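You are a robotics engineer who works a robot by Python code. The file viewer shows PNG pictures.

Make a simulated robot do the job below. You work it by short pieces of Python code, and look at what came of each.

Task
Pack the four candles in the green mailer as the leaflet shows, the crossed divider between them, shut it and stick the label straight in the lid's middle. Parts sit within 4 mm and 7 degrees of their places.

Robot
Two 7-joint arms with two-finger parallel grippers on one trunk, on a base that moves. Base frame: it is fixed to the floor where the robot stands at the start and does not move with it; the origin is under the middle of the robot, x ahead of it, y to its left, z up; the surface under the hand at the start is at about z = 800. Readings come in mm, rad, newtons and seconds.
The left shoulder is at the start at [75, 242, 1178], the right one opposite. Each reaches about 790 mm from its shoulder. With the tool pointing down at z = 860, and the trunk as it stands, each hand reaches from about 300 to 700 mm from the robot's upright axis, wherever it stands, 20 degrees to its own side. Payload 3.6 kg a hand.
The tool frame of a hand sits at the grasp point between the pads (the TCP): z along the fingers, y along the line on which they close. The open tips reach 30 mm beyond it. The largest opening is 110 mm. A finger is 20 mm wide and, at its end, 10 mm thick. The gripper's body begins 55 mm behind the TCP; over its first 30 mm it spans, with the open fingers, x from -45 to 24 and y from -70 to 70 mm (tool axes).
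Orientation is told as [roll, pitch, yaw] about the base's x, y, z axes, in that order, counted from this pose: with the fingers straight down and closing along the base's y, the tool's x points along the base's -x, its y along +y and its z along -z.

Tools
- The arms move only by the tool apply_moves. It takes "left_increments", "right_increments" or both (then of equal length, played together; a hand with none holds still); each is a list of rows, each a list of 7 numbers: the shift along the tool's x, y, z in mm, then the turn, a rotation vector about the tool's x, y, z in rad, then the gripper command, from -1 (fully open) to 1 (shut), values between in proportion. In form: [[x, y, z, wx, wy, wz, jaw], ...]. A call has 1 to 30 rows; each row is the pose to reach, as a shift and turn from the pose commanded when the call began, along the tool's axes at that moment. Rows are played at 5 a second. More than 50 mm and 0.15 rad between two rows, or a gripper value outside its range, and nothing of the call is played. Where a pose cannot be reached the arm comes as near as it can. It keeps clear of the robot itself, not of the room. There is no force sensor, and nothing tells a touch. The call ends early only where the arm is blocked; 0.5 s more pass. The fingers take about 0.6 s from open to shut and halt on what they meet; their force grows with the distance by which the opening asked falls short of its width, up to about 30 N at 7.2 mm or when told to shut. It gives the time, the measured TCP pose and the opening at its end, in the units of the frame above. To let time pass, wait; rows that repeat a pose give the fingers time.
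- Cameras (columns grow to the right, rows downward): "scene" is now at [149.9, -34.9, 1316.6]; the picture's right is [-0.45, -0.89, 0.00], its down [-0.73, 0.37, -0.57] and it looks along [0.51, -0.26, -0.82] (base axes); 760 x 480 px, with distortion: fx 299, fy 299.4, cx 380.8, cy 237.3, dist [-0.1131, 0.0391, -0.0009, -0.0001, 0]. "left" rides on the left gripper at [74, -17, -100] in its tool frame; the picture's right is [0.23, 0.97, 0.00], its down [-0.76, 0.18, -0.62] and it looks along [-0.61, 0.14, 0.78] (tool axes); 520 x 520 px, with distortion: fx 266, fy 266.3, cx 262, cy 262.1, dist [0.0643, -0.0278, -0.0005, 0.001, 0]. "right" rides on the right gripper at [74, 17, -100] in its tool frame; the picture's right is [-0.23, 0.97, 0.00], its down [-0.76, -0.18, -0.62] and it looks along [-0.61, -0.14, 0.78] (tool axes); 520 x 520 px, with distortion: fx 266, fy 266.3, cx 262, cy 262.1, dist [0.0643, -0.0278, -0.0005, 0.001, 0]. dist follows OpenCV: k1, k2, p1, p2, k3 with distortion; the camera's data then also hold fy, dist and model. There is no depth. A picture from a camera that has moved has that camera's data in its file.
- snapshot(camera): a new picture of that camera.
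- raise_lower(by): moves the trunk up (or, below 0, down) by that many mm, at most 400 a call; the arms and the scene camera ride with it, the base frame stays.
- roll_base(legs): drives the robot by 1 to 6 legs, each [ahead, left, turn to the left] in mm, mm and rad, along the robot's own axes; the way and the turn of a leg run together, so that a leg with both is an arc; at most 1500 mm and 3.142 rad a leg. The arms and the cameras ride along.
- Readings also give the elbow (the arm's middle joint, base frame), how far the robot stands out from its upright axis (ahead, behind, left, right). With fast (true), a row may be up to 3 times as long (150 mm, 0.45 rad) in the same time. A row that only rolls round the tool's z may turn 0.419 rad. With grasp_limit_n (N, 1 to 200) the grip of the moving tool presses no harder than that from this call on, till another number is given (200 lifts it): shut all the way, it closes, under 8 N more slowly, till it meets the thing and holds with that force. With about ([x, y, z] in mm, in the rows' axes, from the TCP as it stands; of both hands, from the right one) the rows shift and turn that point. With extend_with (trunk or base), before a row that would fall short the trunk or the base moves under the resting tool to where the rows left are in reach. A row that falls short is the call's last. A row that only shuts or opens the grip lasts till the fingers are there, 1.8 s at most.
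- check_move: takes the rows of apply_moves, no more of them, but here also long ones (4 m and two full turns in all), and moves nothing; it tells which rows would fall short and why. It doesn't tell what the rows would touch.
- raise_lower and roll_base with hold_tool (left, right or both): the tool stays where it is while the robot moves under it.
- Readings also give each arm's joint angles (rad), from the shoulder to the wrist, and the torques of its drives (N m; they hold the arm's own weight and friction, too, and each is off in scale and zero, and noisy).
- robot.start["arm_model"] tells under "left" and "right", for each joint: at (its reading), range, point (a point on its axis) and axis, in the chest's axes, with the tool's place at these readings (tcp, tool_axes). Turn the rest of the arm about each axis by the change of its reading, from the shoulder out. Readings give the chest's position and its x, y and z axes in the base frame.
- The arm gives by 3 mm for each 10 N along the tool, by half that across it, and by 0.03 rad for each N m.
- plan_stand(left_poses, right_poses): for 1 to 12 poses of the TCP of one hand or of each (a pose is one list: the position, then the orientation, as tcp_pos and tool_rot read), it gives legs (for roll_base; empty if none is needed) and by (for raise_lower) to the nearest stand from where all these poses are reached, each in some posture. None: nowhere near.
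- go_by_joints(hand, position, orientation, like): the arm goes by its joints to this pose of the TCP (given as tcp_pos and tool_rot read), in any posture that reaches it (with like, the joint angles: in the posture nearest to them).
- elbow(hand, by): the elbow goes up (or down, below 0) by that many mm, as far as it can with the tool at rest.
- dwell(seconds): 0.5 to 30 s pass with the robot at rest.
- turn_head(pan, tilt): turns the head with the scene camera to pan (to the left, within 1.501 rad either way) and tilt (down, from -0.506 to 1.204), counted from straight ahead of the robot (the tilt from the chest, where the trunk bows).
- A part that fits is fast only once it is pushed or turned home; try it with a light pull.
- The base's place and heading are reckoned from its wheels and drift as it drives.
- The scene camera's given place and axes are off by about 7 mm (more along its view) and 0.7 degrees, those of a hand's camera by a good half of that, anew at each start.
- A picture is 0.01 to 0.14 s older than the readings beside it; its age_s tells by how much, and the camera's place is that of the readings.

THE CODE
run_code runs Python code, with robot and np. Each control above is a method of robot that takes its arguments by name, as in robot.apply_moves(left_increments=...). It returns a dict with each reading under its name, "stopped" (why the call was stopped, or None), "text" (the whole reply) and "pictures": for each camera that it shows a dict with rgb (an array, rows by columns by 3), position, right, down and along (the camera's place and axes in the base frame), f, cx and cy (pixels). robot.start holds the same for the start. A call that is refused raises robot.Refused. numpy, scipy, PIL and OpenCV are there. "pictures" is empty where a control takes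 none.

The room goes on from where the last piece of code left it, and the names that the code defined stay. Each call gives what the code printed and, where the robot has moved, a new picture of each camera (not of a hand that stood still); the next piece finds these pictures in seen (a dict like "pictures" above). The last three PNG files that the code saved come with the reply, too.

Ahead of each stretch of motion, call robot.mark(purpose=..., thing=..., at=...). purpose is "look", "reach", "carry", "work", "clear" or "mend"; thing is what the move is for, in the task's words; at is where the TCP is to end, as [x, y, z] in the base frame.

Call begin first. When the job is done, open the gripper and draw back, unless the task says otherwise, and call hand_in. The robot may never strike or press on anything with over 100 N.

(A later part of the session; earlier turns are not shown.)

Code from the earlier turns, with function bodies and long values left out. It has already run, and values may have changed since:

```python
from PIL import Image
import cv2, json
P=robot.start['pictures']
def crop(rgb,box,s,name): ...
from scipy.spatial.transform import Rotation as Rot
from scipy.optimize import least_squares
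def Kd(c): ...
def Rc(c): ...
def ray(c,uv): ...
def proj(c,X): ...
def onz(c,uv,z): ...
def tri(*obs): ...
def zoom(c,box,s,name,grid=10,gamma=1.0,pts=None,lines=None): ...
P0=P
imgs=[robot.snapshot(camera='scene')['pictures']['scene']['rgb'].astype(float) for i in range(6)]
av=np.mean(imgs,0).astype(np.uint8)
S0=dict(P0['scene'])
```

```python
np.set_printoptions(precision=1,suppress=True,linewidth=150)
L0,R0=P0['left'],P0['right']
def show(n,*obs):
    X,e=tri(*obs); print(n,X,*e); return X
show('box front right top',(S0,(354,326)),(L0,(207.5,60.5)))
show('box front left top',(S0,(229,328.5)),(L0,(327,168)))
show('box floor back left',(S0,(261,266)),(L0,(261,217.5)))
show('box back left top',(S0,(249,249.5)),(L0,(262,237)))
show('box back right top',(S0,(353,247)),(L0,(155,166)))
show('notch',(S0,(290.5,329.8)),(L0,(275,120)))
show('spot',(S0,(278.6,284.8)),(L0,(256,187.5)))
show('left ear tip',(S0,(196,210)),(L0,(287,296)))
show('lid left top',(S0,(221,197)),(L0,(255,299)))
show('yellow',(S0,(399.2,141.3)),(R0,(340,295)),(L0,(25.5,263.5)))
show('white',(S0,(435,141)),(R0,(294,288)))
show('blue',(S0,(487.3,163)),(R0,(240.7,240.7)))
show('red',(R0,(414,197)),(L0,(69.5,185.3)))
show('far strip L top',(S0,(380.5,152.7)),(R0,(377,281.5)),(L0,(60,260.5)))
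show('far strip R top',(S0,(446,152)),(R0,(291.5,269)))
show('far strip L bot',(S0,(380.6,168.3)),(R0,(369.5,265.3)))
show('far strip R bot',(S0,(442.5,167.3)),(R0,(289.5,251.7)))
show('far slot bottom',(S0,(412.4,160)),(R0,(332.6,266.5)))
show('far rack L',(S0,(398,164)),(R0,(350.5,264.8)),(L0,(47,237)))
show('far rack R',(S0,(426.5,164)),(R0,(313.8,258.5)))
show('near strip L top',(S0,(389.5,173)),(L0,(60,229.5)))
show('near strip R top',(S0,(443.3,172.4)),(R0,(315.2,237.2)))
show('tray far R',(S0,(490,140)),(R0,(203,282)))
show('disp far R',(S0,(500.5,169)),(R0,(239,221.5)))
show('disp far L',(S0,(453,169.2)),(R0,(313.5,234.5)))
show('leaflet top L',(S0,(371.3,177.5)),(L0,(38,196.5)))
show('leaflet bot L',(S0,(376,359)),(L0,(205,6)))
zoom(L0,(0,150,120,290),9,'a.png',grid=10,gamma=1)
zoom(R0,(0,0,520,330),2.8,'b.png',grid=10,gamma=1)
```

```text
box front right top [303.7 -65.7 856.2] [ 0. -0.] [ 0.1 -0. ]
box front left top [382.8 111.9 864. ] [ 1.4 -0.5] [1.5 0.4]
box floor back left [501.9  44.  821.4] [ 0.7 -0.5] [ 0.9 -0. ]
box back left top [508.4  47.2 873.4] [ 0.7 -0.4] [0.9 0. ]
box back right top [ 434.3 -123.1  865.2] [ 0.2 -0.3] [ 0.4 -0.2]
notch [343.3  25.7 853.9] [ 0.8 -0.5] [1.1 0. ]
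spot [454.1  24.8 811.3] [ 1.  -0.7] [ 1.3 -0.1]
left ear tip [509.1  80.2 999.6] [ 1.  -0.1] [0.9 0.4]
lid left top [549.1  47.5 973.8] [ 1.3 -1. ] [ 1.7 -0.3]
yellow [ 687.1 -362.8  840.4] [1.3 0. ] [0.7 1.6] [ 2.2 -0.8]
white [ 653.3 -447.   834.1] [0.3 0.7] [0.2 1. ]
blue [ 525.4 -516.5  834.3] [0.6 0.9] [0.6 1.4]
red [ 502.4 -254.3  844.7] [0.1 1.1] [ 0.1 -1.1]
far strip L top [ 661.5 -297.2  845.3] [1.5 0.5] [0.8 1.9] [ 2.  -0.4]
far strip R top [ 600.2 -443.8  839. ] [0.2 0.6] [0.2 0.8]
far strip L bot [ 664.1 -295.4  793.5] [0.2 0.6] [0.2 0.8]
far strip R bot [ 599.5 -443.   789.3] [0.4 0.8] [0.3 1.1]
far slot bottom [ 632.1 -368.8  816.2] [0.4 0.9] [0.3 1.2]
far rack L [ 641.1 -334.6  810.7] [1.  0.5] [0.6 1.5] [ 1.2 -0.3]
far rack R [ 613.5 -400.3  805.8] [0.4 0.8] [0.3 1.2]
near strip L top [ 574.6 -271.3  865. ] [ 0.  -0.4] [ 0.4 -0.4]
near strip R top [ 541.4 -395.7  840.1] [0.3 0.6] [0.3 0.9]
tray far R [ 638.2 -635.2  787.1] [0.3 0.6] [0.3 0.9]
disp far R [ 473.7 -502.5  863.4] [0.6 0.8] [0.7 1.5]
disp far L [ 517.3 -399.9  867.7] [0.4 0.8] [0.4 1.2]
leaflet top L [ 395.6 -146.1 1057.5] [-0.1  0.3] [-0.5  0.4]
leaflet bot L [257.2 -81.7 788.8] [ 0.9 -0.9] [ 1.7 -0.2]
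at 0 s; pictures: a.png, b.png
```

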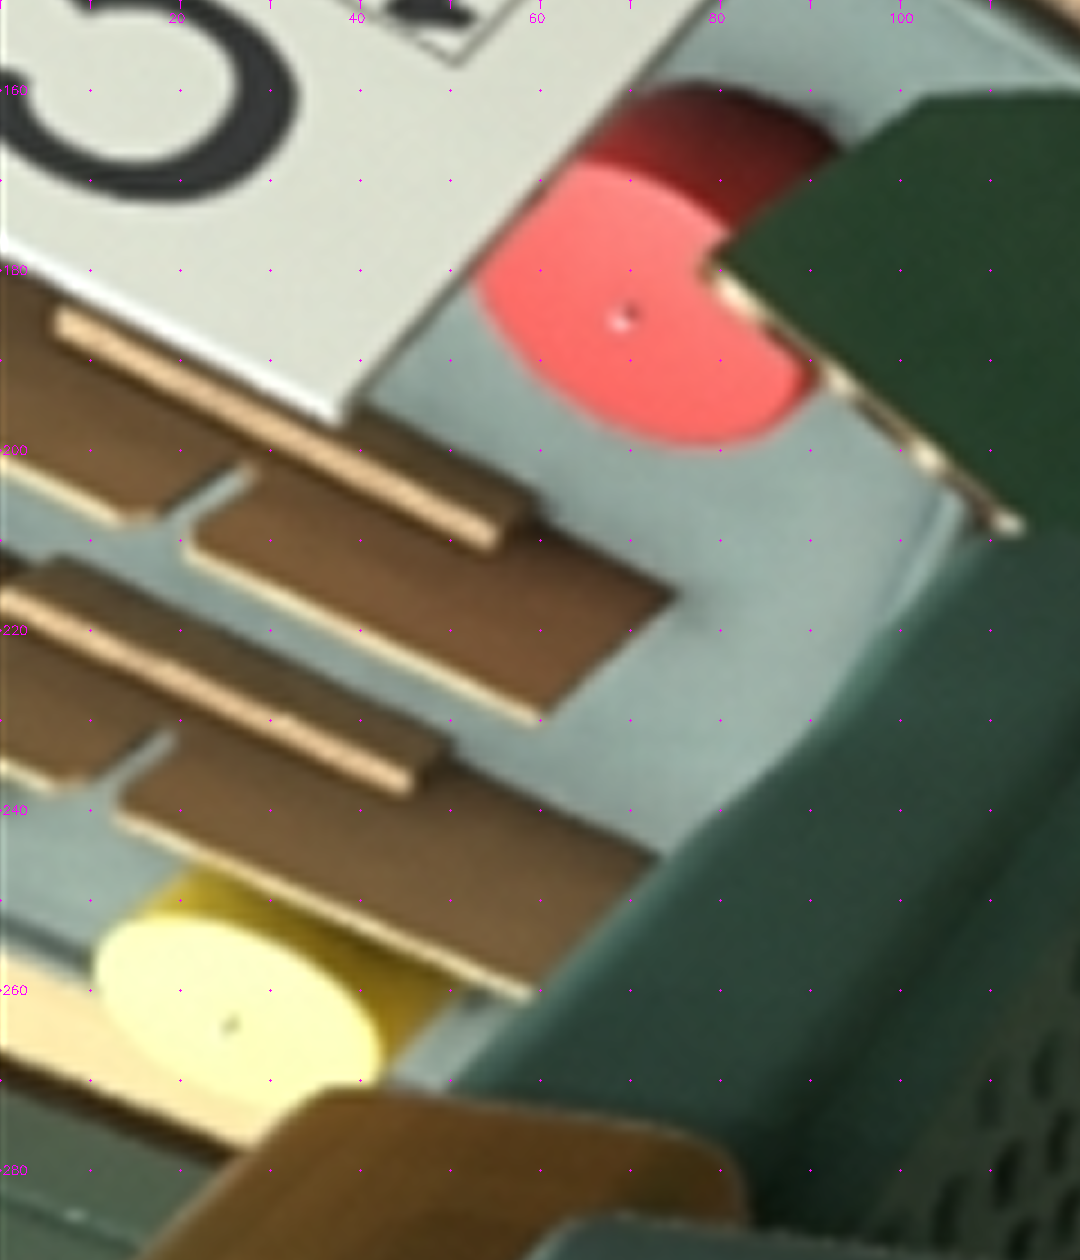

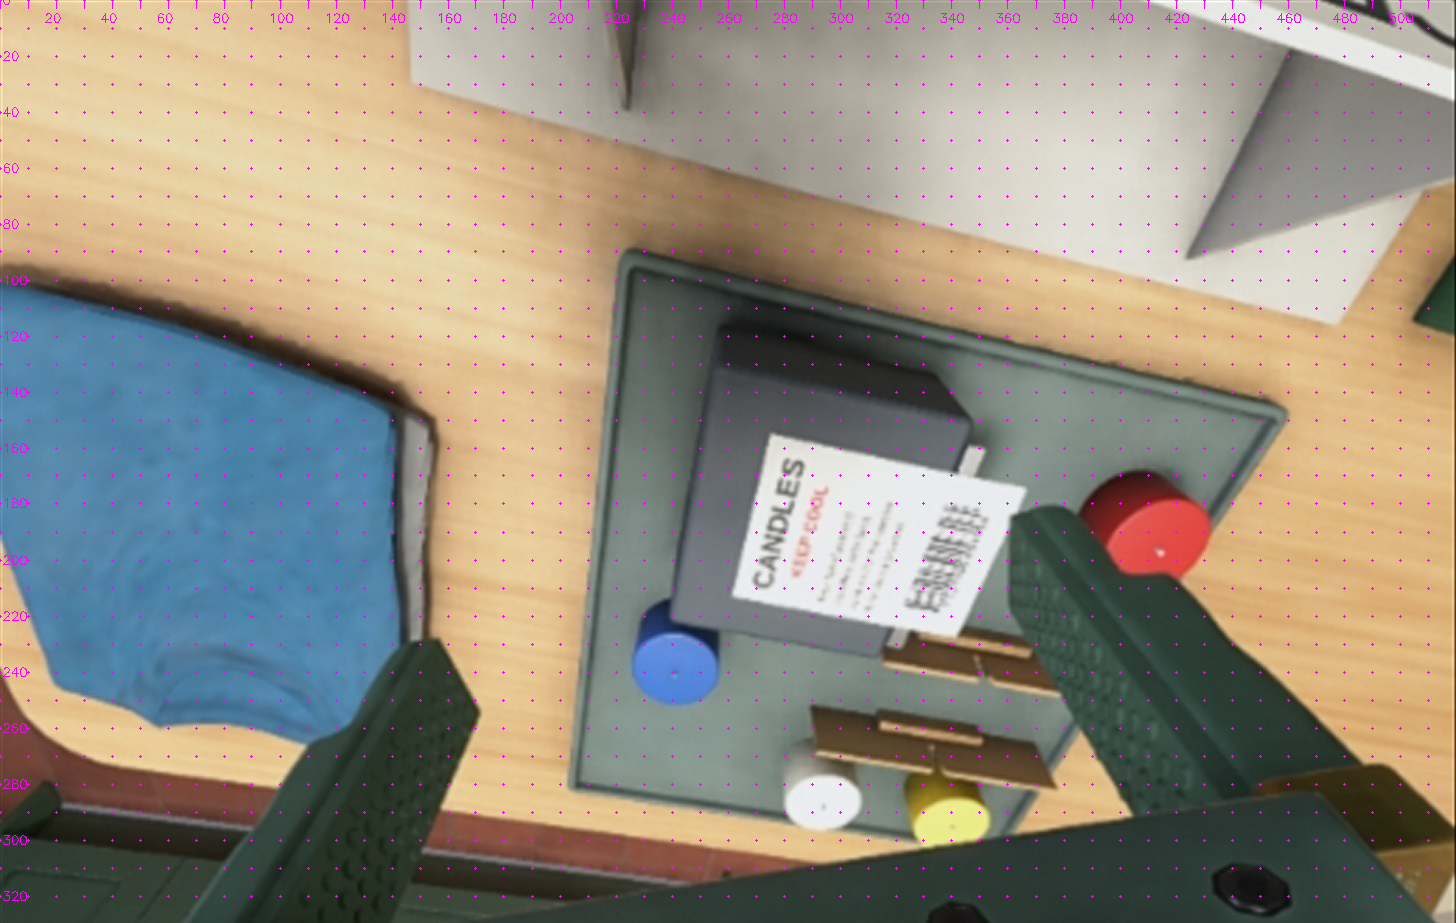

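```python
th=np.radians(-24.0)
RT=Rot.from_euler('z',th).as_matrix()
def toT(X): return np.array(X,float)@RT
def frT(X): return np.array(X,float)@RT.T
zt=788
for n,uv in [('edge front 1',(200,380)),('edge front 2',(400,378)),('edge left',(178,350)),('edge left far',(243,150)),('far',(400,132)),('far2',(560,132)),('leaf BL',(376,359)),('leaf BR',(500,353)),('box FL bottom',(244,340)),('box FR bottom',(356,338))]:
    print(n,toT(onz(S0,uv,zt)))
for n,uv in [('edge',(243,0)),('edge',(380,142)),('leaf BL',(205,6)),('leaf base back L',(142,142))]:
    print(n,toT(onz(L0,uv,zt)))
for n,uv in [('leaf base back L',(477,116)),('leaf base back R',(147,29)),('tray near R',(223,89)),('tray near L',(460,147)),('tray far R',(203,282))]:
    print(n,toT(onz(R0,uv,zt)))
print('leaf TR',toT(onz(S0,(684,175),1057)),'TL',toT(onz(S0,(371.3,177.5),1057)))
for n,X in dict(yellow=[687.1,-362.8,840.4],white=[653.3,-447,834.1],blue=[525.4,-516.5,834.3],red=[502.4,-254.3,844.7],fsL=[661.5,-297.2,845.3],fsR=[600.2,-443.8,839],nsL=onz(S0,(389.5,173),841),nsR=[541.4,-395.7,840],bFR=[303.7,-65.7,856.2],bFL=[382.8,111.9,864],bBL=[508.4,47.2,873.4],bBR=[434.3,-123.1,865.2],lidL=[549.1,47.5,973.8],ear=[509.1,80.2,999.6],dispR=[473.7,-502.5,863.4],dispL=[517.3,-399.9,867.7]).items(): print(n,toT(X))
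print('label',toT(onz(R0,[(275,154.5),(366.5,174),(342,228),(261,212.5)],866)))
print(robot.plan_stand(right_poses=[[687,-363,845,0,0,th],[653,-447,845,0,0,th],[410,0,845,0,0,th],[631,-370,850,0,0,th+1.57]])['text'])
import inspect
print([m for m in dir(robot) if not m.startswith('_')])
```

```text
edge front 1 [240.1 330.9 788. ]
edge front 2 [234.   -6.9 788. ]
edge left [291.1 385.6 788. ]
edge left far [836.  382.9 788. ]
far [887.4 -63.5 788. ]
far2 [ 880.9 -554.1  788. ]
leaf BL [266.9  31.5 788. ]
leaf BR [ 262.9 -184.6  788. ]
box FL bottom [307.2 266.4 788. ]
box FR bottom [304.7  65.3 788. ]
edge [237.7  61.8 788. ]
edge [237.7 323.6 788. ]
leaf BL [269.6  28.2 788. ]
leaf base back L [464.1  24.8 788. ]
leaf base back L [458.8  28.  788. ]
leaf base back R [ 450.6 -404.2  788. ]
tray near R [ 490.4 -313.1  788. ]
tray near L [498.4  31.5 788. ]
tray far R [ 838.1 -321.3  788. ]
leaf TR [ 413.8 -398.1 1057. ] TL [ 421.9   27.3 1057. ]
yellow [775.3 -52.  840.4]
white [ 778.6 -142.6  834.1]
blue [ 690.1 -258.1  834.3]
red [562.4 -28.  844.7]
fsL [725.2  -2.4 845.3]
fsR [ 728.8 -161.3  839. ]
nsL [659.9 -16.2 841. ]
nsR [ 655.5 -141.3  840. ]
bFR [304.2  63.5 856.2]
bFL [304.2 257.9 864. ]
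bBL [445.2 249.9 873.4]
bBR [446.8  64.2 865.2]
lidL [482.3 266.7 973.8]
ear [432.5 280.3 999.6]
dispR [ 637.1 -266.4  863.4]
dispL [ 635.2 -154.9  867.7]
label [[ 533.5 -237.2  866. ]
 [ 535.6 -118.3  866. ]
 [ 615.9 -118.4  866. ]
 [ 613.2 -239.2  866. ]]
legs: [[150.0, 0.0, 0.0], [0.0, 0.0, 0.262]]
by: 0.0
['Refused', 'start']
at 0 s; pictures: scene
```

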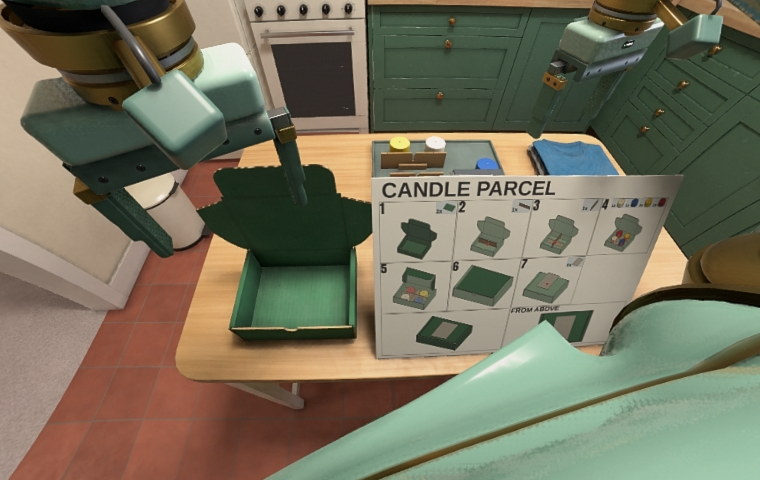

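```python
AM=robot.start['arm_model']
ST=dict(robot.start)
D0=np.diag([-1.,1,-1])
def rpy2R(rpy): return Rot.from_euler('xyz',rpy).as_matrix()@D0
def R2rpy(R): return Rot.from_matrix(R@D0).as_euler('xyz')
def chest(st=None):
    st=st or ST
    return np.array(st['chest position'],float),np.array(st['chest axes'],float).T
def fk(h,q,ch=None):
    m=AM[h]; cp,cR=ch or chest()
    R=np.eye(3);t=np.zeros(3);pts=[];axs=[]
    for i in range(7):
        p=np.array(m['point'][i]);a=np.array(m['axis'][i]);a=a/np.linalg.norm(a)
        pts.append(R@p+t);axs.append(R@a)
        Ri=cv2.Rodrigues(a*(q[i]-m['at'][i]))[0]
        t=t+R@(p-Ri@p);R=R@Ri
    tcp=R@np.array(m['tcp'])+t; TR=R@np.array(m['tool_axes']).T
    return cR@tcp+cp,cR@TR,np.array(pts)@cR.T+cp,np.array(axs)@cR.T
for h in('left','right'):
    p,R,pts,ax=fk(h,ST[h+'_joint angles']);print(p,R2rpy(R),'\n',pts)
def rv(R): return Rot.from_matrix(R).as_rotvec()
def TR(yaw=0,tx=0,ty=0):
    # tool orientation in table axes: yaw about z (deg), then own tilt: ty about tool y, tx about tool x
    return RT@Rot.from_euler('z',yaw,degrees=True).as_matrix()@D0@Rot.from_euler('y',ty,degrees=True).as_matrix()@Rot.from_euler('x',tx,degrees=True).as_matrix()
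print(toT(TR(0,0,-20)[:,2])*10)
def segdist(A,B,pts):
    d=B-A;t=np.clip((pts-A)@d/(d@d),0,1);return np.min(np.linalg.norm(pts-A-t[:,None]*d,axis=1))
LEAF=frT(np.array([[268+(418-268)*s+ (y-28)*0.018,y,788+269*s] for s in np.linspace(0,1,14) for y in np.linspace(-402,28,23)]))
def clear(pts):
    return [round(segdist(pts[i],pts[j],LEAF)) for i,j in((1,3),(3,4),(4,5),(5,6))]
def ik(h,p,R,q0,elb=None,w=0.02,ch=None):
    rg=np.array(AM[h]['range'])
    def f(q):
        a,b,pts,_=fk(h,q,ch)
        r=[a-p,200*rv(b@R.T),0.5*(q-q0)]
        if elb is not None: r.append(w*(pts[3]-elb))
        return np.concatenate(r)
    s=least_squares(f,np.clip(q0,rg[:,0]+.03,rg[:,1]-.03),bounds=(rg[:,0]+.02,rg[:,1]-.02))
    a,b,pts,_=fk(h,s.x,ch)
    return s.x,np.linalg.norm(a-p),np.linalg.norm(rv(b@R.T)),pts
def family(h,pT,R,n=25,ch=None,seed=0):
    rg=np.array(AM[h]['range']);rs=np.random.RandomState(seed);out=[]
    for i in range(n):
        q,e,er,pts=ik(h,frT(pT),R,rs.uniform(rg[:,0],rg[:,1]),ch=ch)
        if e<1 and er<.01: out.append((q,pts))
    out.sort(key=lambda o:-o[1][3][2])
    for q,pts in out: print('  ',np.array2string(q,precision=2),'elb',toT(pts[3]),clear(pts))
    return out
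for n,pT,R in [('long',[727,-82,840],TR(90)),('long-',[727,-82,840],TR(-90)),('yellow',[775,-52,840],TR(0,0,-25)),('yellow+',[775,-52,840],TR(0,0,25))]:
    print(n,toT(R[:,2])*10);family('right',pT,R,n=14)
r=robot.check_move(right_increments=[[-270,70,260,0,0,0,-1]]);print(r)
```

```text
[ 348.3    9.6 1141.7] [ 0. -0.  0.] 
 [[  74.8  174.5 1178. ]
 [  74.8  242.5 1178. ]
 [ 149.8  267.6 1228. ]
 [ 332.6  298.  1347.3]
 [ 354.2  204.  1352.9]
 [ 348.2    9.4 1331.7]
 [ 348.2    9.5 1276.7]]
[ 359.9 -440.2 1103.4] [-0. -0.  0.] 
 [[  74.8 -172.8 1177.9]
 [  74.8 -240.9 1177.9]
 [  79.9 -334.3 1174.6]
 [ 118.4 -551.2 1178.8]
 [ 204.6 -533.  1218.5]
 [ 359.7 -439.9 1293.5]
 [ 359.8 -440.  1238.4]]
[ 3.4 -0.  -9.4]
long [  0.   0. -10.]
   [ 1.66  0.45 -2.27  0.61 -1.34  1.33  1.66] elb [ 477.1 -178.7 1139.7] [90, 104, 165, 312]
   [ 1.62 -0.03  2.11  0.61 -1.57 -1.39 -1.29] elb [ 455.1  -78.2 1129.4] [78, 83, 139, 312]
   [ 1.45 -0.07  1.54  0.61 -0.92 -1.62 -1.22] elb [ 445.2  -72.8 1095.4] [46, 48, 122, 312]
   [ 1.37  0.5  -1.26  0.61 -2.37  1.68  1.57] elb [ 466.4 -194.  1087.7] [45, 61, 144, 312]
   [ 1.29 -0.02  0.96  0.61  1.71  1.85  0.93] elb [ 439.5  -88.  1062.8] [15, 24, 117, 312]
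   [ 1.19  0.36 -0.45  0.61  1.19 -1.93 -0.58] elb [ 452.1 -170.1 1050.7] [11, 38, 133, 312]
   [ 1.17  0.3  -0.23  0.61  2.84  1.98  1.22] elb [ 448.1 -158.  1044.4] [7, 37, 130, 312]
   [ 1.16  0.26 -0.1   0.61  0.88 -1.99 -0.65] elb [ 446.  -150.4 1042.1] [7, 35, 129, 312]
long- [  0.   0. -10.]
   [ 1.71  0.4  -2.55  0.61 -1.04  1.25 -1.52] elb [ 477.6 -166.6 1150.5] [99, 113, 169, 312]
   [ 1.69  0.42 -2.44  0.61 -1.16  1.28 -1.5 ] elb [ 477.6 -171.9 1146.5] [96, 110, 167, 312]
   [ 1.64  0.46 -2.22  0.61 -1.4   1.34 -1.48] elb [ 476.9 -181.1 1137.2] [88, 102, 164, 312]
   [ 1.56 -0.06  1.91  0.61  0.95  1.47 -2.13] elb [ 451.4  -73.9 1118.3] [68, 71, 132, 312]
   [ 1.51 -0.07  1.73  0.61 -1.14 -1.54  1.88] elb [ 448.1  -72.2 1107.3] [57, 60, 126, 312]
   [ 1.45  0.52 -1.51  0.61 -2.12  1.58 -1.52] elb [ 470.1 -195.1 1101.2] [57, 72, 149, 312]
   [ 1.4  -0.06  1.34  0.61 -0.7  -1.7   1.97] elb [ 442.5  -75.6 1083.5] [34, 38, 118, 312]
   [ 1.37 -0.06  1.24  0.61 -0.59 -1.74  2.  ] elb [ 441.4  -77.9 1077.7] [29, 34, 118, 312]
   [ 1.25  0.44 -0.79  0.61 -2.84  1.84 -1.71] elb [ 458.2 -184.2 1064.1] [23, 45, 137, 312]
   [ 1.27 -0.    0.87  0.61  1.78  1.88 -2.2 ] elb [ 439.   -92.  1058.3] [14, 23, 117, 312]
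   [ 1.17  0.3  -0.23  0.61  2.84  1.98 -1.92] elb [ 448.  -158.1 1044.2] [6, 37, 130, 312]
yellow [ 4.2  0.  -9.1]
   [ 1.76  0.42 -2.51  0.85 -1.44  0.72 -2.44] elb [ 478.8 -171.4 1163.7] [110, 125, 163, 282]
   [ 1.44  0.57 -1.6   0.85 -2.29  1.13 -2.58] elb [ 468.7 -211.1 1098.5] [54, 69, 140, 282]
   [ 1.4  -0.25  1.51  0.85 -0.95 -1.08  0.05] elb [ 414.9  -25.  1081.6] [25, 24, 90, 282]
   [ 1.25 -0.21  1.11  0.85 -0.58 -1.26  0.2 ] elb [ 407.5  -38.8 1046.6] [13, 13, 90, 282]
   [ 1.17  0.49 -0.9   0.85 -2.84  1.39 -2.84] elb [ 449.3 -202.3 1043.8] [7, 38, 127, 282]
   [ 1.17  0.49 -0.9   0.85 -2.84  1.39 -2.84] elb [ 449.3 -202.3 1043.8] [7, 38, 127, 282]
   [ 1.13 -0.13  0.78  0.85 -0.27 -1.4   0.36] elb [ 405.5  -60.9 1021.6] [13, 16, 99, 282]
   [ 1.07  0.38 -0.53  0.85  0.85 -1.49  0.99] elb [ 436.  -181.9 1018.5] [5, 38, 124, 282]
   [ 1.01  0.2  -0.06  0.85  0.49 -1.55  0.8 ] elb [ 419.9 -142.1 1000. ] [3, 33, 120, 282]
   [1.01 0.15 0.04 0.85 2.64 1.55 2.98] elb [ 416.8 -131.9  998.6] [9, 30, 117, 282]
   [ 1.01  0.14  0.07  0.85  0.37 -1.55  0.73] elb [ 415.9 -128.6  998.4] [6, 29, 117, 282]
yellow+ [-4.2 -0.  -9.1]
{'stopped': None, 'text': 'every row is in reach', 'every row is in reach': '', 'pictures': {}}
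at 0 s; pictures: scene
```

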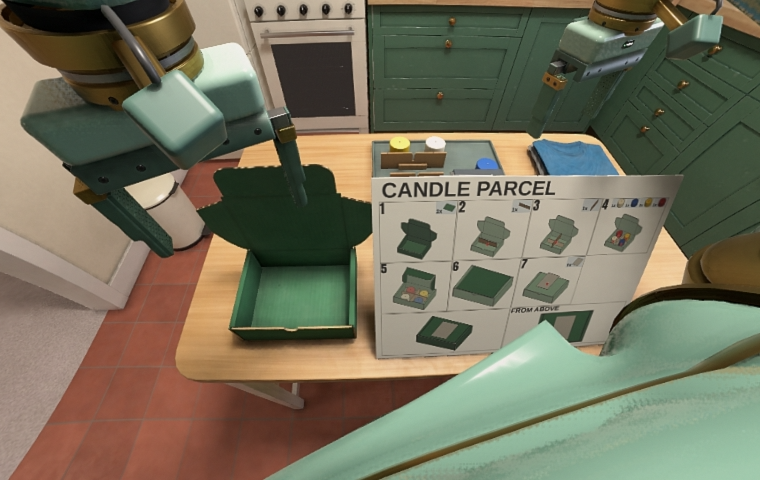

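```python
def a2(q): return np.array2string(np.array(q),precision=2,suppress_small=True)
def interp(p0,R0_,p1,R1,n):
    d=rv(R1@R0_.T)
    return [(p0+(p1-p0)*s,Rot.from_rotvec(d*s).as_matrix()@R0_) for s in np.linspace(0,1,n+1)[1:]]
def follow(h,q,wps,n=8,up=0.0,ch=None,verbose=True):
    q=np.array(q,float)
    for pT,R in wps:
        p0,R0_,pts,_=fk(h,q,ch); mc=999;me=0
        for p,Rr in interp(p0,R0_,frT(pT),R,n):
            q,e,er,pts=ik(h,p,Rr,q,elb=pts[3]+[0,0,up] if up else None,w=0.01,ch=ch)
            mc=min(mc,min(clear(pts)[:3]));me=max(me,e,er*200)
        if verbose: print(' ',np.array(pT),a2(q),'elb',toT(pts[3]),clear(pts),'min',mc,'err %.1f'%me)
    return q
qR=np.array(ST['right_joint angles']);qL=np.array(ST['left_joint angles'])
for yw in (90,-90):
    print('yaw',yw)
    q=follow('right',qR,[([620,-170,1100],TR(24+(yw-24)/2)),([727,-65,1000],TR(yw)),([727,-65,850],TR(yw)),([700,-65,1000],TR(yw)),([560,0,1130],TR(yw)),([375,175,1130],TR(yw)),([375,175,850],TR(yw))],up=40)
print('families')
for n,pT,R in [('box90',[375,175,850],TR(90)),('box-90',[375,175,850],TR(-90)),('cand',[410,120,850],TR(0,0,-25))]:
    print(n);family('right',pT,R,n=10)
```

```text
yaw 90
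  [ 620 -170 1100] [ 2.62  0.93 -2.52  1.56  2.58 -1.71  0.29] elb [ 395.5 -350.5 1318.5] [232, 262, 270, 272] min 144 err 0.0
  [ 727  -65 1000] [ 2.07  0.44 -2.55  0.81  2.84 -1.51 -0.63] elb [ 470.3 -182.5 1253.8] [177, 205, 241, 320] min 177 err 0.0
  [727 -65 850] [ 1.72  0.36 -2.55  0.6   2.81 -1.28 -0.8 ] elb [ 477.  -156.2 1153.9] [102, 115, 170, 311] min 102 err 0.0
  [ 700  -65 1000] [ 2.17  0.51 -2.55  1.05  2.73 -1.42 -0.55] elb [ 463.3 -207.7 1276.1] [193, 225, 246, 294] min 119 err 0.0
  [ 560    0 1130] [ 2.65  0.46 -2.55  1.6   2.84 -1.47 -0.15] elb [ 392.  -224.3 1392.5] [258, 329, 299, 252] min 204 err 0.0
  [ 375  175 1130] [ 2.57  0.09 -2.09  1.68  2.84 -1.43  0.45] elb [ 366.7 -102.4 1402.4] [266, 335, 301, 258] min 261 err 0.0
  [375 175 850] [ 2.14 -0.25 -2.55  1.69  2.33 -0.64  0.38] elb [ 387.1    9.4 1277.1] [213, 159, 122, 147] min 122 err 0.0
yaw -90
  [ 620 -170 1100] [ 2.63  0.92 -2.55  1.56  2.59 -1.7   1.85] elb [ 394.7 -349.2 1321.3] [233, 264, 272, 272] min 145 err 0.0
  [ 727  -65 1000] [ 2.07  0.44 -2.55  0.81  2.84 -1.51  2.51] elb [ 470.2 -182.6 1253.9] [177, 205, 241, 320] min 177 err 0.0
  [727 -65 850] [ 1.72  0.36 -2.55  0.6   2.81 -1.28  2.35] elb [ 477.  -156.3 1154. ] [102, 116, 171, 311] min 102 err 0.0
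  [ 700  -65 1000] [ 2.17  0.51 -2.55  1.05  2.73 -1.42  2.6 ] elb [ 463.3 -207.7 1276.2] [193, 225, 246, 294] min 119 err 0.0
  [ 560    0 1130] [ 2.65  0.46 -2.55  1.6   2.84 -1.47  2.98] elb [ 392.4 -224.6 1392.1] [258, 329, 300, 253] min 204 err 1.8
  [ 375  175 1130] [ 2.8   0.07 -2.38  1.92  2.84 -0.83  2.98] elb [ 320.4 -122.2 1442.3] [275, 358, 257, 214] min 253 err 63.7
  [375 175 850] [ 2.1  -0.15 -2.55  1.6   2.71 -0.68  2.98] elb [ 408.5  -12.2 1267.5] [200, 149, 109, 144] min 109 err 46.7
families
box90
   [ 1.99 -0.06 -2.34  1.69 -1.57  0.91 -2.98] elb [ 428.4  -29.  1238.7] [174, 123, 97, 147]
   [ 1.98 -0.06 -2.33  1.69 -1.58  0.92 -2.98] elb [ 429.6  -30.3 1237. ] [173, 122, 96, 147]
   [ 1.44  0.2  -1.68  1.69 -2.4   1.73  2.98] elb [ 452.3 -100.1 1086.3] [39, 30, 14, 147]
   [ 1.16  0.19 -1.36  1.69 -2.84  2.11  2.67] elb [ 422.1 -109.6 1015.5] [11, 28, 18, 147]
box-90
   [ 2.   -0.08 -2.36  1.69 -1.52  0.88  0.15] elb [ 424.6  -24.8 1243.5] [179, 127, 100, 147]
   [ 1.7   0.13 -1.99  1.69  1.88 -1.36 -2.33] elb [ 457.6  -75.8 1158.7] [104, 70, 51, 147]
   [ 1.52  0.19 -1.78  1.69 -2.29  1.62 -0.09] elb [ 456.7  -94.  1109. ] [60, 41, 24, 147]
   [ 1.16  0.19 -1.36  1.69 -2.84  2.11 -0.47] elb [ 422.1 -109.6 1015.5] [11, 28, 18, 147]
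   [ 1.09  0.17 -1.28  1.69  1.74 -2.21 -2.15] elb [ 410.8 -109.3  999.1] [7, 25, 12, 147]
   [ 0.88  0.09 -1.04  1.69  2.84  2.54 -0.97] elb [ 368.  -101.6  954.8] [10, 12, 11, 147]
cand
   [ 1.83  0.12 -2.21  1.96  1.51 -1.5   2.87] elb [ 457.6  -75.1 1193.7] [134, 81, 47, 94]
   [ 1.78  0.15 -2.16  1.96 -2.56  1.57 -1.2 ] elb [ 461.3  -84.  1180. ] [123, 72, 39, 94]
   [ 1.55  0.27 -1.92  1.96 -2.84  1.87 -1.5 ] elb [ 464.8 -119.3 1113.5] [66, 30, 10, 94]
   [ 0.17 -0.38 -0.48  1.96  0.11 -2.22  1.4 ] elb [142.3 -59.5 893.8] [160, 120, 97, 94]
   [ 0.17 -0.38 -0.48  1.96  0.11 -2.22  1.4 ] elb [142.3 -59.5 893.8] [160, 120, 97, 94]
   [ 0.17 -0.38 -0.48  1.96  0.11 -2.22  1.4 ] elb [142.3 -59.5 893.8] [160, 120, 97, 94]
   [ 0.5   0.05 -0.83  1.96  1.01 -2.7   2.32] elb [ 277.5 -132.5  890.5] [39, 33, 34, 94]
   [ 0.23 -0.28 -0.55  1.96  1.69  2.35  2.98] elb [169.5 -78.3 885. ] [132, 99, 85, 94]
at 0 s; pictures: none, as the robot has not moved
```

```python
CMD={h:(np.array(ST[h+'_tcp_pos'],float),rpy2R([0,0,0])) for h in('left','right')}
def rows_from(h,poses,jaw=-1):
    p0,R0_=CMD[h]
    return [list(map(float,np.r_[R0_.T@(p-p0),rv(R0_.T@R),jaw])) for p,R in poses]
Rd=rpy2R([0,0,np.pi/2])
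for h,y in(('left',0),('left',100),('right',-100)):
  for z in (760,):
    R=rpy2R([0,0,np.pi/2 if h=='left' else -np.pi/2]) 
    R=rpy2R([0,0.0,0])
    poses=[(np.array([420,y*2,z+100.]),R),(np.array([400,y,z*1.]),R)]+[(np.array([x,y,z*1.]),R) for x in range(380,40,-20)]
    r=robot.check_move(**{h+'_increments':rows_from(h,poses)})
    print(h,y,z,r['text'])
print(onz(L0,[(255,5),(300,21),(320,25),(345,15)],150),onz(L0,[(255,5),(300,21),(320,25),(345,15)],280))
```

```text
left 0 760 left hand would fall short: row 11, 12, 13, 14, 15, 16, 17, 18, 19 (row 11: the arm would meet the robot's body; short by 11.0 mm and 0.0 rad; no clear posture reaches the last pose from here; it does with the base -71.0 mm ahead and 71.0 to the left and the trunk moved by 150.0; with extend_with the robot looks for a place from which the rows are in reach)
left 100 760 left hand would fall short: row 13, 14, 15, 16, 17, 18, 19 (row 13: the arm would meet the robot's body; short by 22.0 mm and 0.0 rad; no clear posture reaches the last pose from here; it does with the base -100.0 mm ahead and 0.0 to the left and the trunk moved by 150.0; with extend_with the robot looks for a place from which the rows are in reach)
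right -100 760 right hand would fall short: row 12, 13, 14, 15, 16, 17, 18, 19 (row 12: the arm would meet the robot's body; short by 7.0 mm and 0.0 rad; no clear posture reaches the last pose from here; it does with the base 0.0 mm ahead and 100.0 to the left and the trunk moved by 150.0; with extend_with the robot looks for a place from which the rows are in reach)
[[198.2 -48.5 150. ]
 [201.1  89.6 150. ]
 [196.1 150.9 150. ]
 [159.3 214.8 150. ]] [[207.4 -43.8 280. ]
 [209.9  77.8 280. ]
 [205.5 131.9 280. ]
 [173.1 188.1 280. ]]
at 0 s; pictures: scene
```

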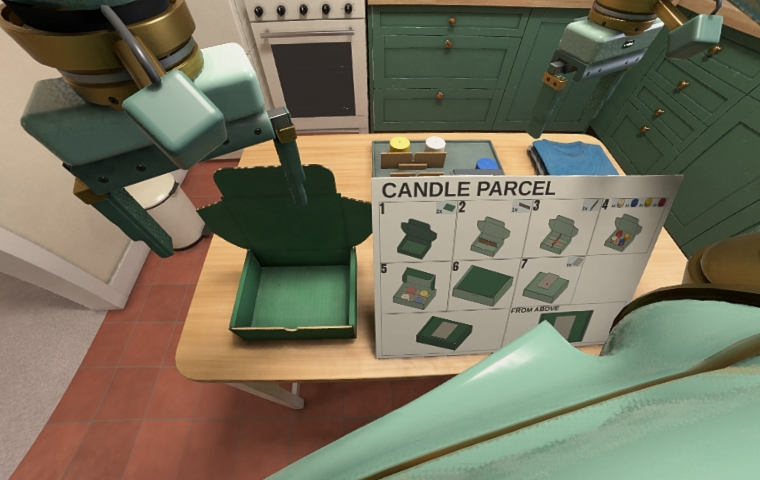

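```python
import re
for h,az in(('left',0),('right',-24),('right',-45),('right',-65),('right',-90),('left',45)):
  for z in (640,690):
    a=np.radians(az);R=rpy2R([0,0,a]);d=np.array([np.cos(a),np.sin(a),0])
    rs=list(range(360,60,-20))
    poses=[(d*430+[0,0,1000],R),(d*400+[0,0,z],R)]+[(d*x+[0,0,z],R) for x in rs]
    t=robot.check_move(**{h+'_increments':rows_from(h,poses)})['text']
    m=re.search(r'\(row (\d+): ([^;]*); short by ([\d.]+)',t)
    print(h,az,z,(rs[int(m[1])-3]+float(m[3]),m[1],m[2]) if m else t)
print(toT(onz(S0,(300,407),0)),toT(onz(S0,(215,383),700)))
```

```text
left 0 640 (155.0, '14', "the arm would meet the robot's body")
left 0 690 (186.0, '12', "the arm would meet the robot's body")
right -24 640 (154.0, '14', "the arm would meet the robot's body")
right -24 690 (184.0, '12', "the arm would meet the robot's body")
right -45 640 (106.0, '1', 'joint 4 at its end (1 is at the shoulder)')
right -45 690 (106.0, '1', 'joint 4 at its end (1 is at the shoulder)')
right -65 640 (172.0, '1', 'joint 4 at its end (1 is at the shoulder)')
right -65 690 (172.0, '1', 'joint 4 at its end (1 is at the shoulder)')
right -90 640 (305.0, '1', 'joint 4 at its end (1 is at the shoulder)')
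right -90 690 (305.0, '1', 'joint 4 at its end (1 is at the shoulder)')
left 45 640 (170.0, '1', 'joint 4 at its end (1 is at the shoulder)')
left 45 690 (170.0, '1', 'joint 4 at its end (1 is at the shoulder)')
[263.7 344.4   0. ] [249.  349.1 700. ]
at 0 s; pictures: scene
```

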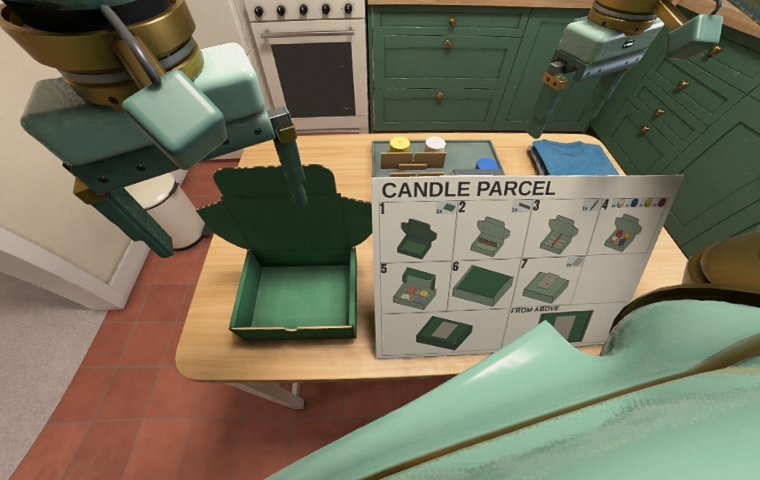

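```python
def upd(r):
    for k,v in r.items():
        if k not in('pictures','text'): ST[k]=v
    return r
def meas(h): return np.array(ST[h+'_tcp_pos'],float),rpy2R(ST[h+'_tool_rot'])
def resync(*hs):
    for h in hs or('left','right'): CMD[h]=meas(h)
robot.mark(purpose='reach',thing='long divider strip',at=[631,-370,850])
r=upd(robot.raise_lower(by=80));print(r['text'])
```

```text
time: 1.5
left_tcp_pos: [350.5, 7.9, 1221.0]
left_tool_rot: [0.001, 0.005, 0.0]
left_finger_gap: 109.9
left_joint angles: [2.372, 0.239, -1.826, 1.855, 2.716, -1.616, 1.932]
left_joint torques: [18.63, 2.52, 4.85, -3.54, 0.21, -0.03, -0.05]
left_elbow: [291.8, 288.8, 1457.9]
right_tcp_pos: [361.5, -443.1, 1181.5]
right_tool_rot: [0.0, 0.006, 0.003]
right_finger_gap: 109.8
right_joint angles: [1.384, 1.443, -0.89, 1.953, 2.742, -2.578, 1.566]
right_joint torques: [5.74, 3.91, 9.27, -0.65, -0.04, 0.22, 0.01]
right_elbow: [117.7, -548.1, 1261.6]
trunk travel left (down, up): [-374.0, 389.0]
robot x, y, heading: [0.8, -3.3, -0.001]
stands out: [411.0, 277.0, 345.0, 615.0]
chest position: [33.2, -0.9, 1260.5]
chest axes: [[0.9959, 0.0001, -0.0904], [0.0, 1.0, 0.0003], [0.0904, -0.0003, 0.9959]]
head pan, tilt: [-0.469, 0.962]
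at 2 s; pictures: scene, right, left
```

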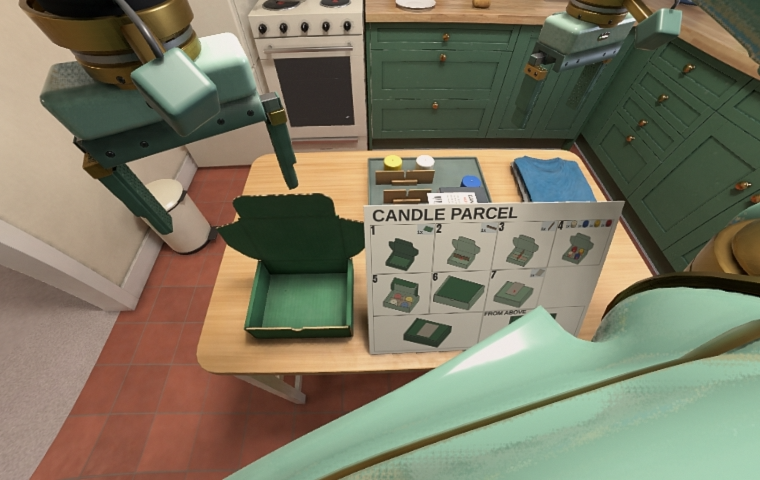

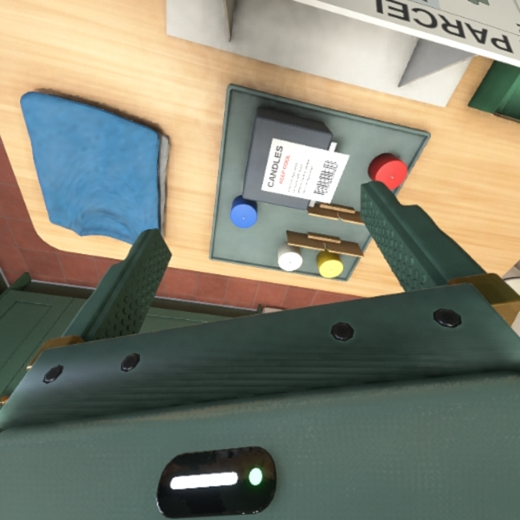

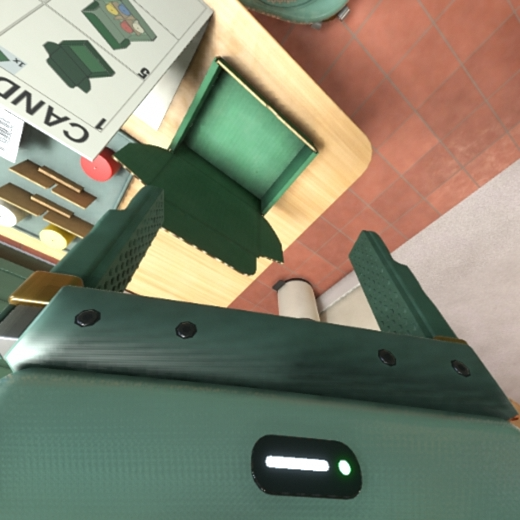

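```python
P1={k:dict(v) for k,v in seen.items()};ST1=dict(ST)
r=upd(robot.roll_base(legs=[[100,0,0]]));print(r['text']);resync()
```

```text
time: 3.2
left_tcp_pos: [449.8, 7.3, 1221.7]
left_tool_rot: [0.001, 0.003, -0.001]
left_finger_gap: 109.9
left_joint angles: [2.374, 0.239, -1.824, 1.855, 2.717, -1.618, 1.932]
left_joint torques: [17.65, 2.36, 4.74, -3.48, 0.03, 0.13, 0.02]
left_elbow: [395.7, 287.9, 1455.5]
right_tcp_pos: [460.5, -441.7, 1183.2]
right_tool_rot: [0.001, 0.004, -0.002]
right_finger_gap: 109.8
right_joint angles: [1.384, 1.443, -0.888, 1.953, 2.744, -2.578, 1.567]
right_joint torques: [6.02, 3.62, 8.99, -0.64, -0.1, 0.23, -0.05]
right_elbow: [215.6, -547.2, 1259.1]
trunk travel left (down, up): [-374.0, 389.0]
robot x, y, heading: [99.4, 2.6, -0.001]
stands out: [410.0, 287.0, 346.0, 615.0]
chest position: [134.7, -1.0, 1260.8]
chest axes: [[0.9959, -0.0031, -0.0899], [0.0032, 1.0, 0.0003], [0.0899, -0.0006, 0.996]]
head pan, tilt: [-0.469, 0.962]
at 3 s; pictures: scene, right, left
```

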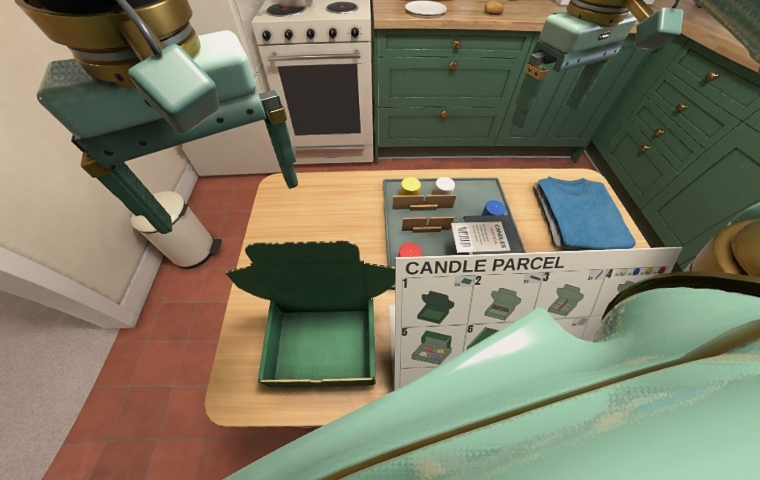

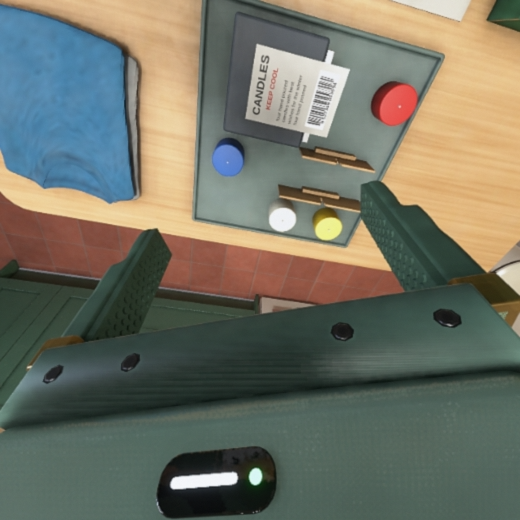

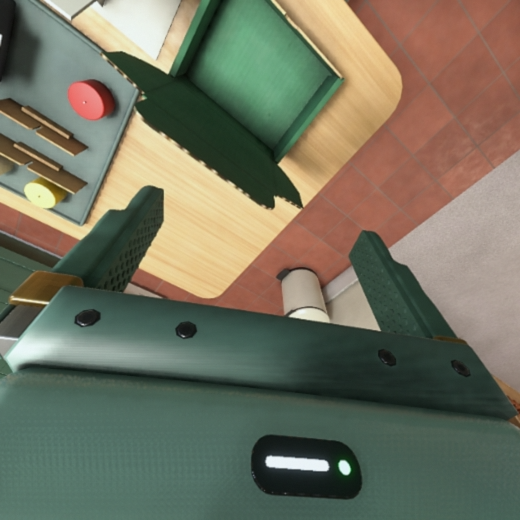

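```python
P2={k:dict(v) for k,v in seen.items()};ST2=dict(ST)
def avg(cam,n=5):
    ps=[robot.snapshot(camera=cam)['pictures'][cam] for i in range(n)]
    c=dict(ps[-1]);c['rgb']=np.mean([p['rgb'].astype(float) for p in ps],0).round().astype(np.uint8)
    c['position']=np.mean([p['position'] for p in ps],0);c['cam']=cam
    return c
for k in P2: P2[k]=avg(k)
zoom(P2['scene'],(220,230,405,395),7.5,'a.png',gamma=0.65)
zoom(P2['scene'],(378,168,530,270),9,'b.png',gamma=0.8)
zoom(P2['right'],(185,0,455,255),5,'c.png',gamma=0.8)
```

```text
at 3 s; pictures: a.png, b.png, c.png
```

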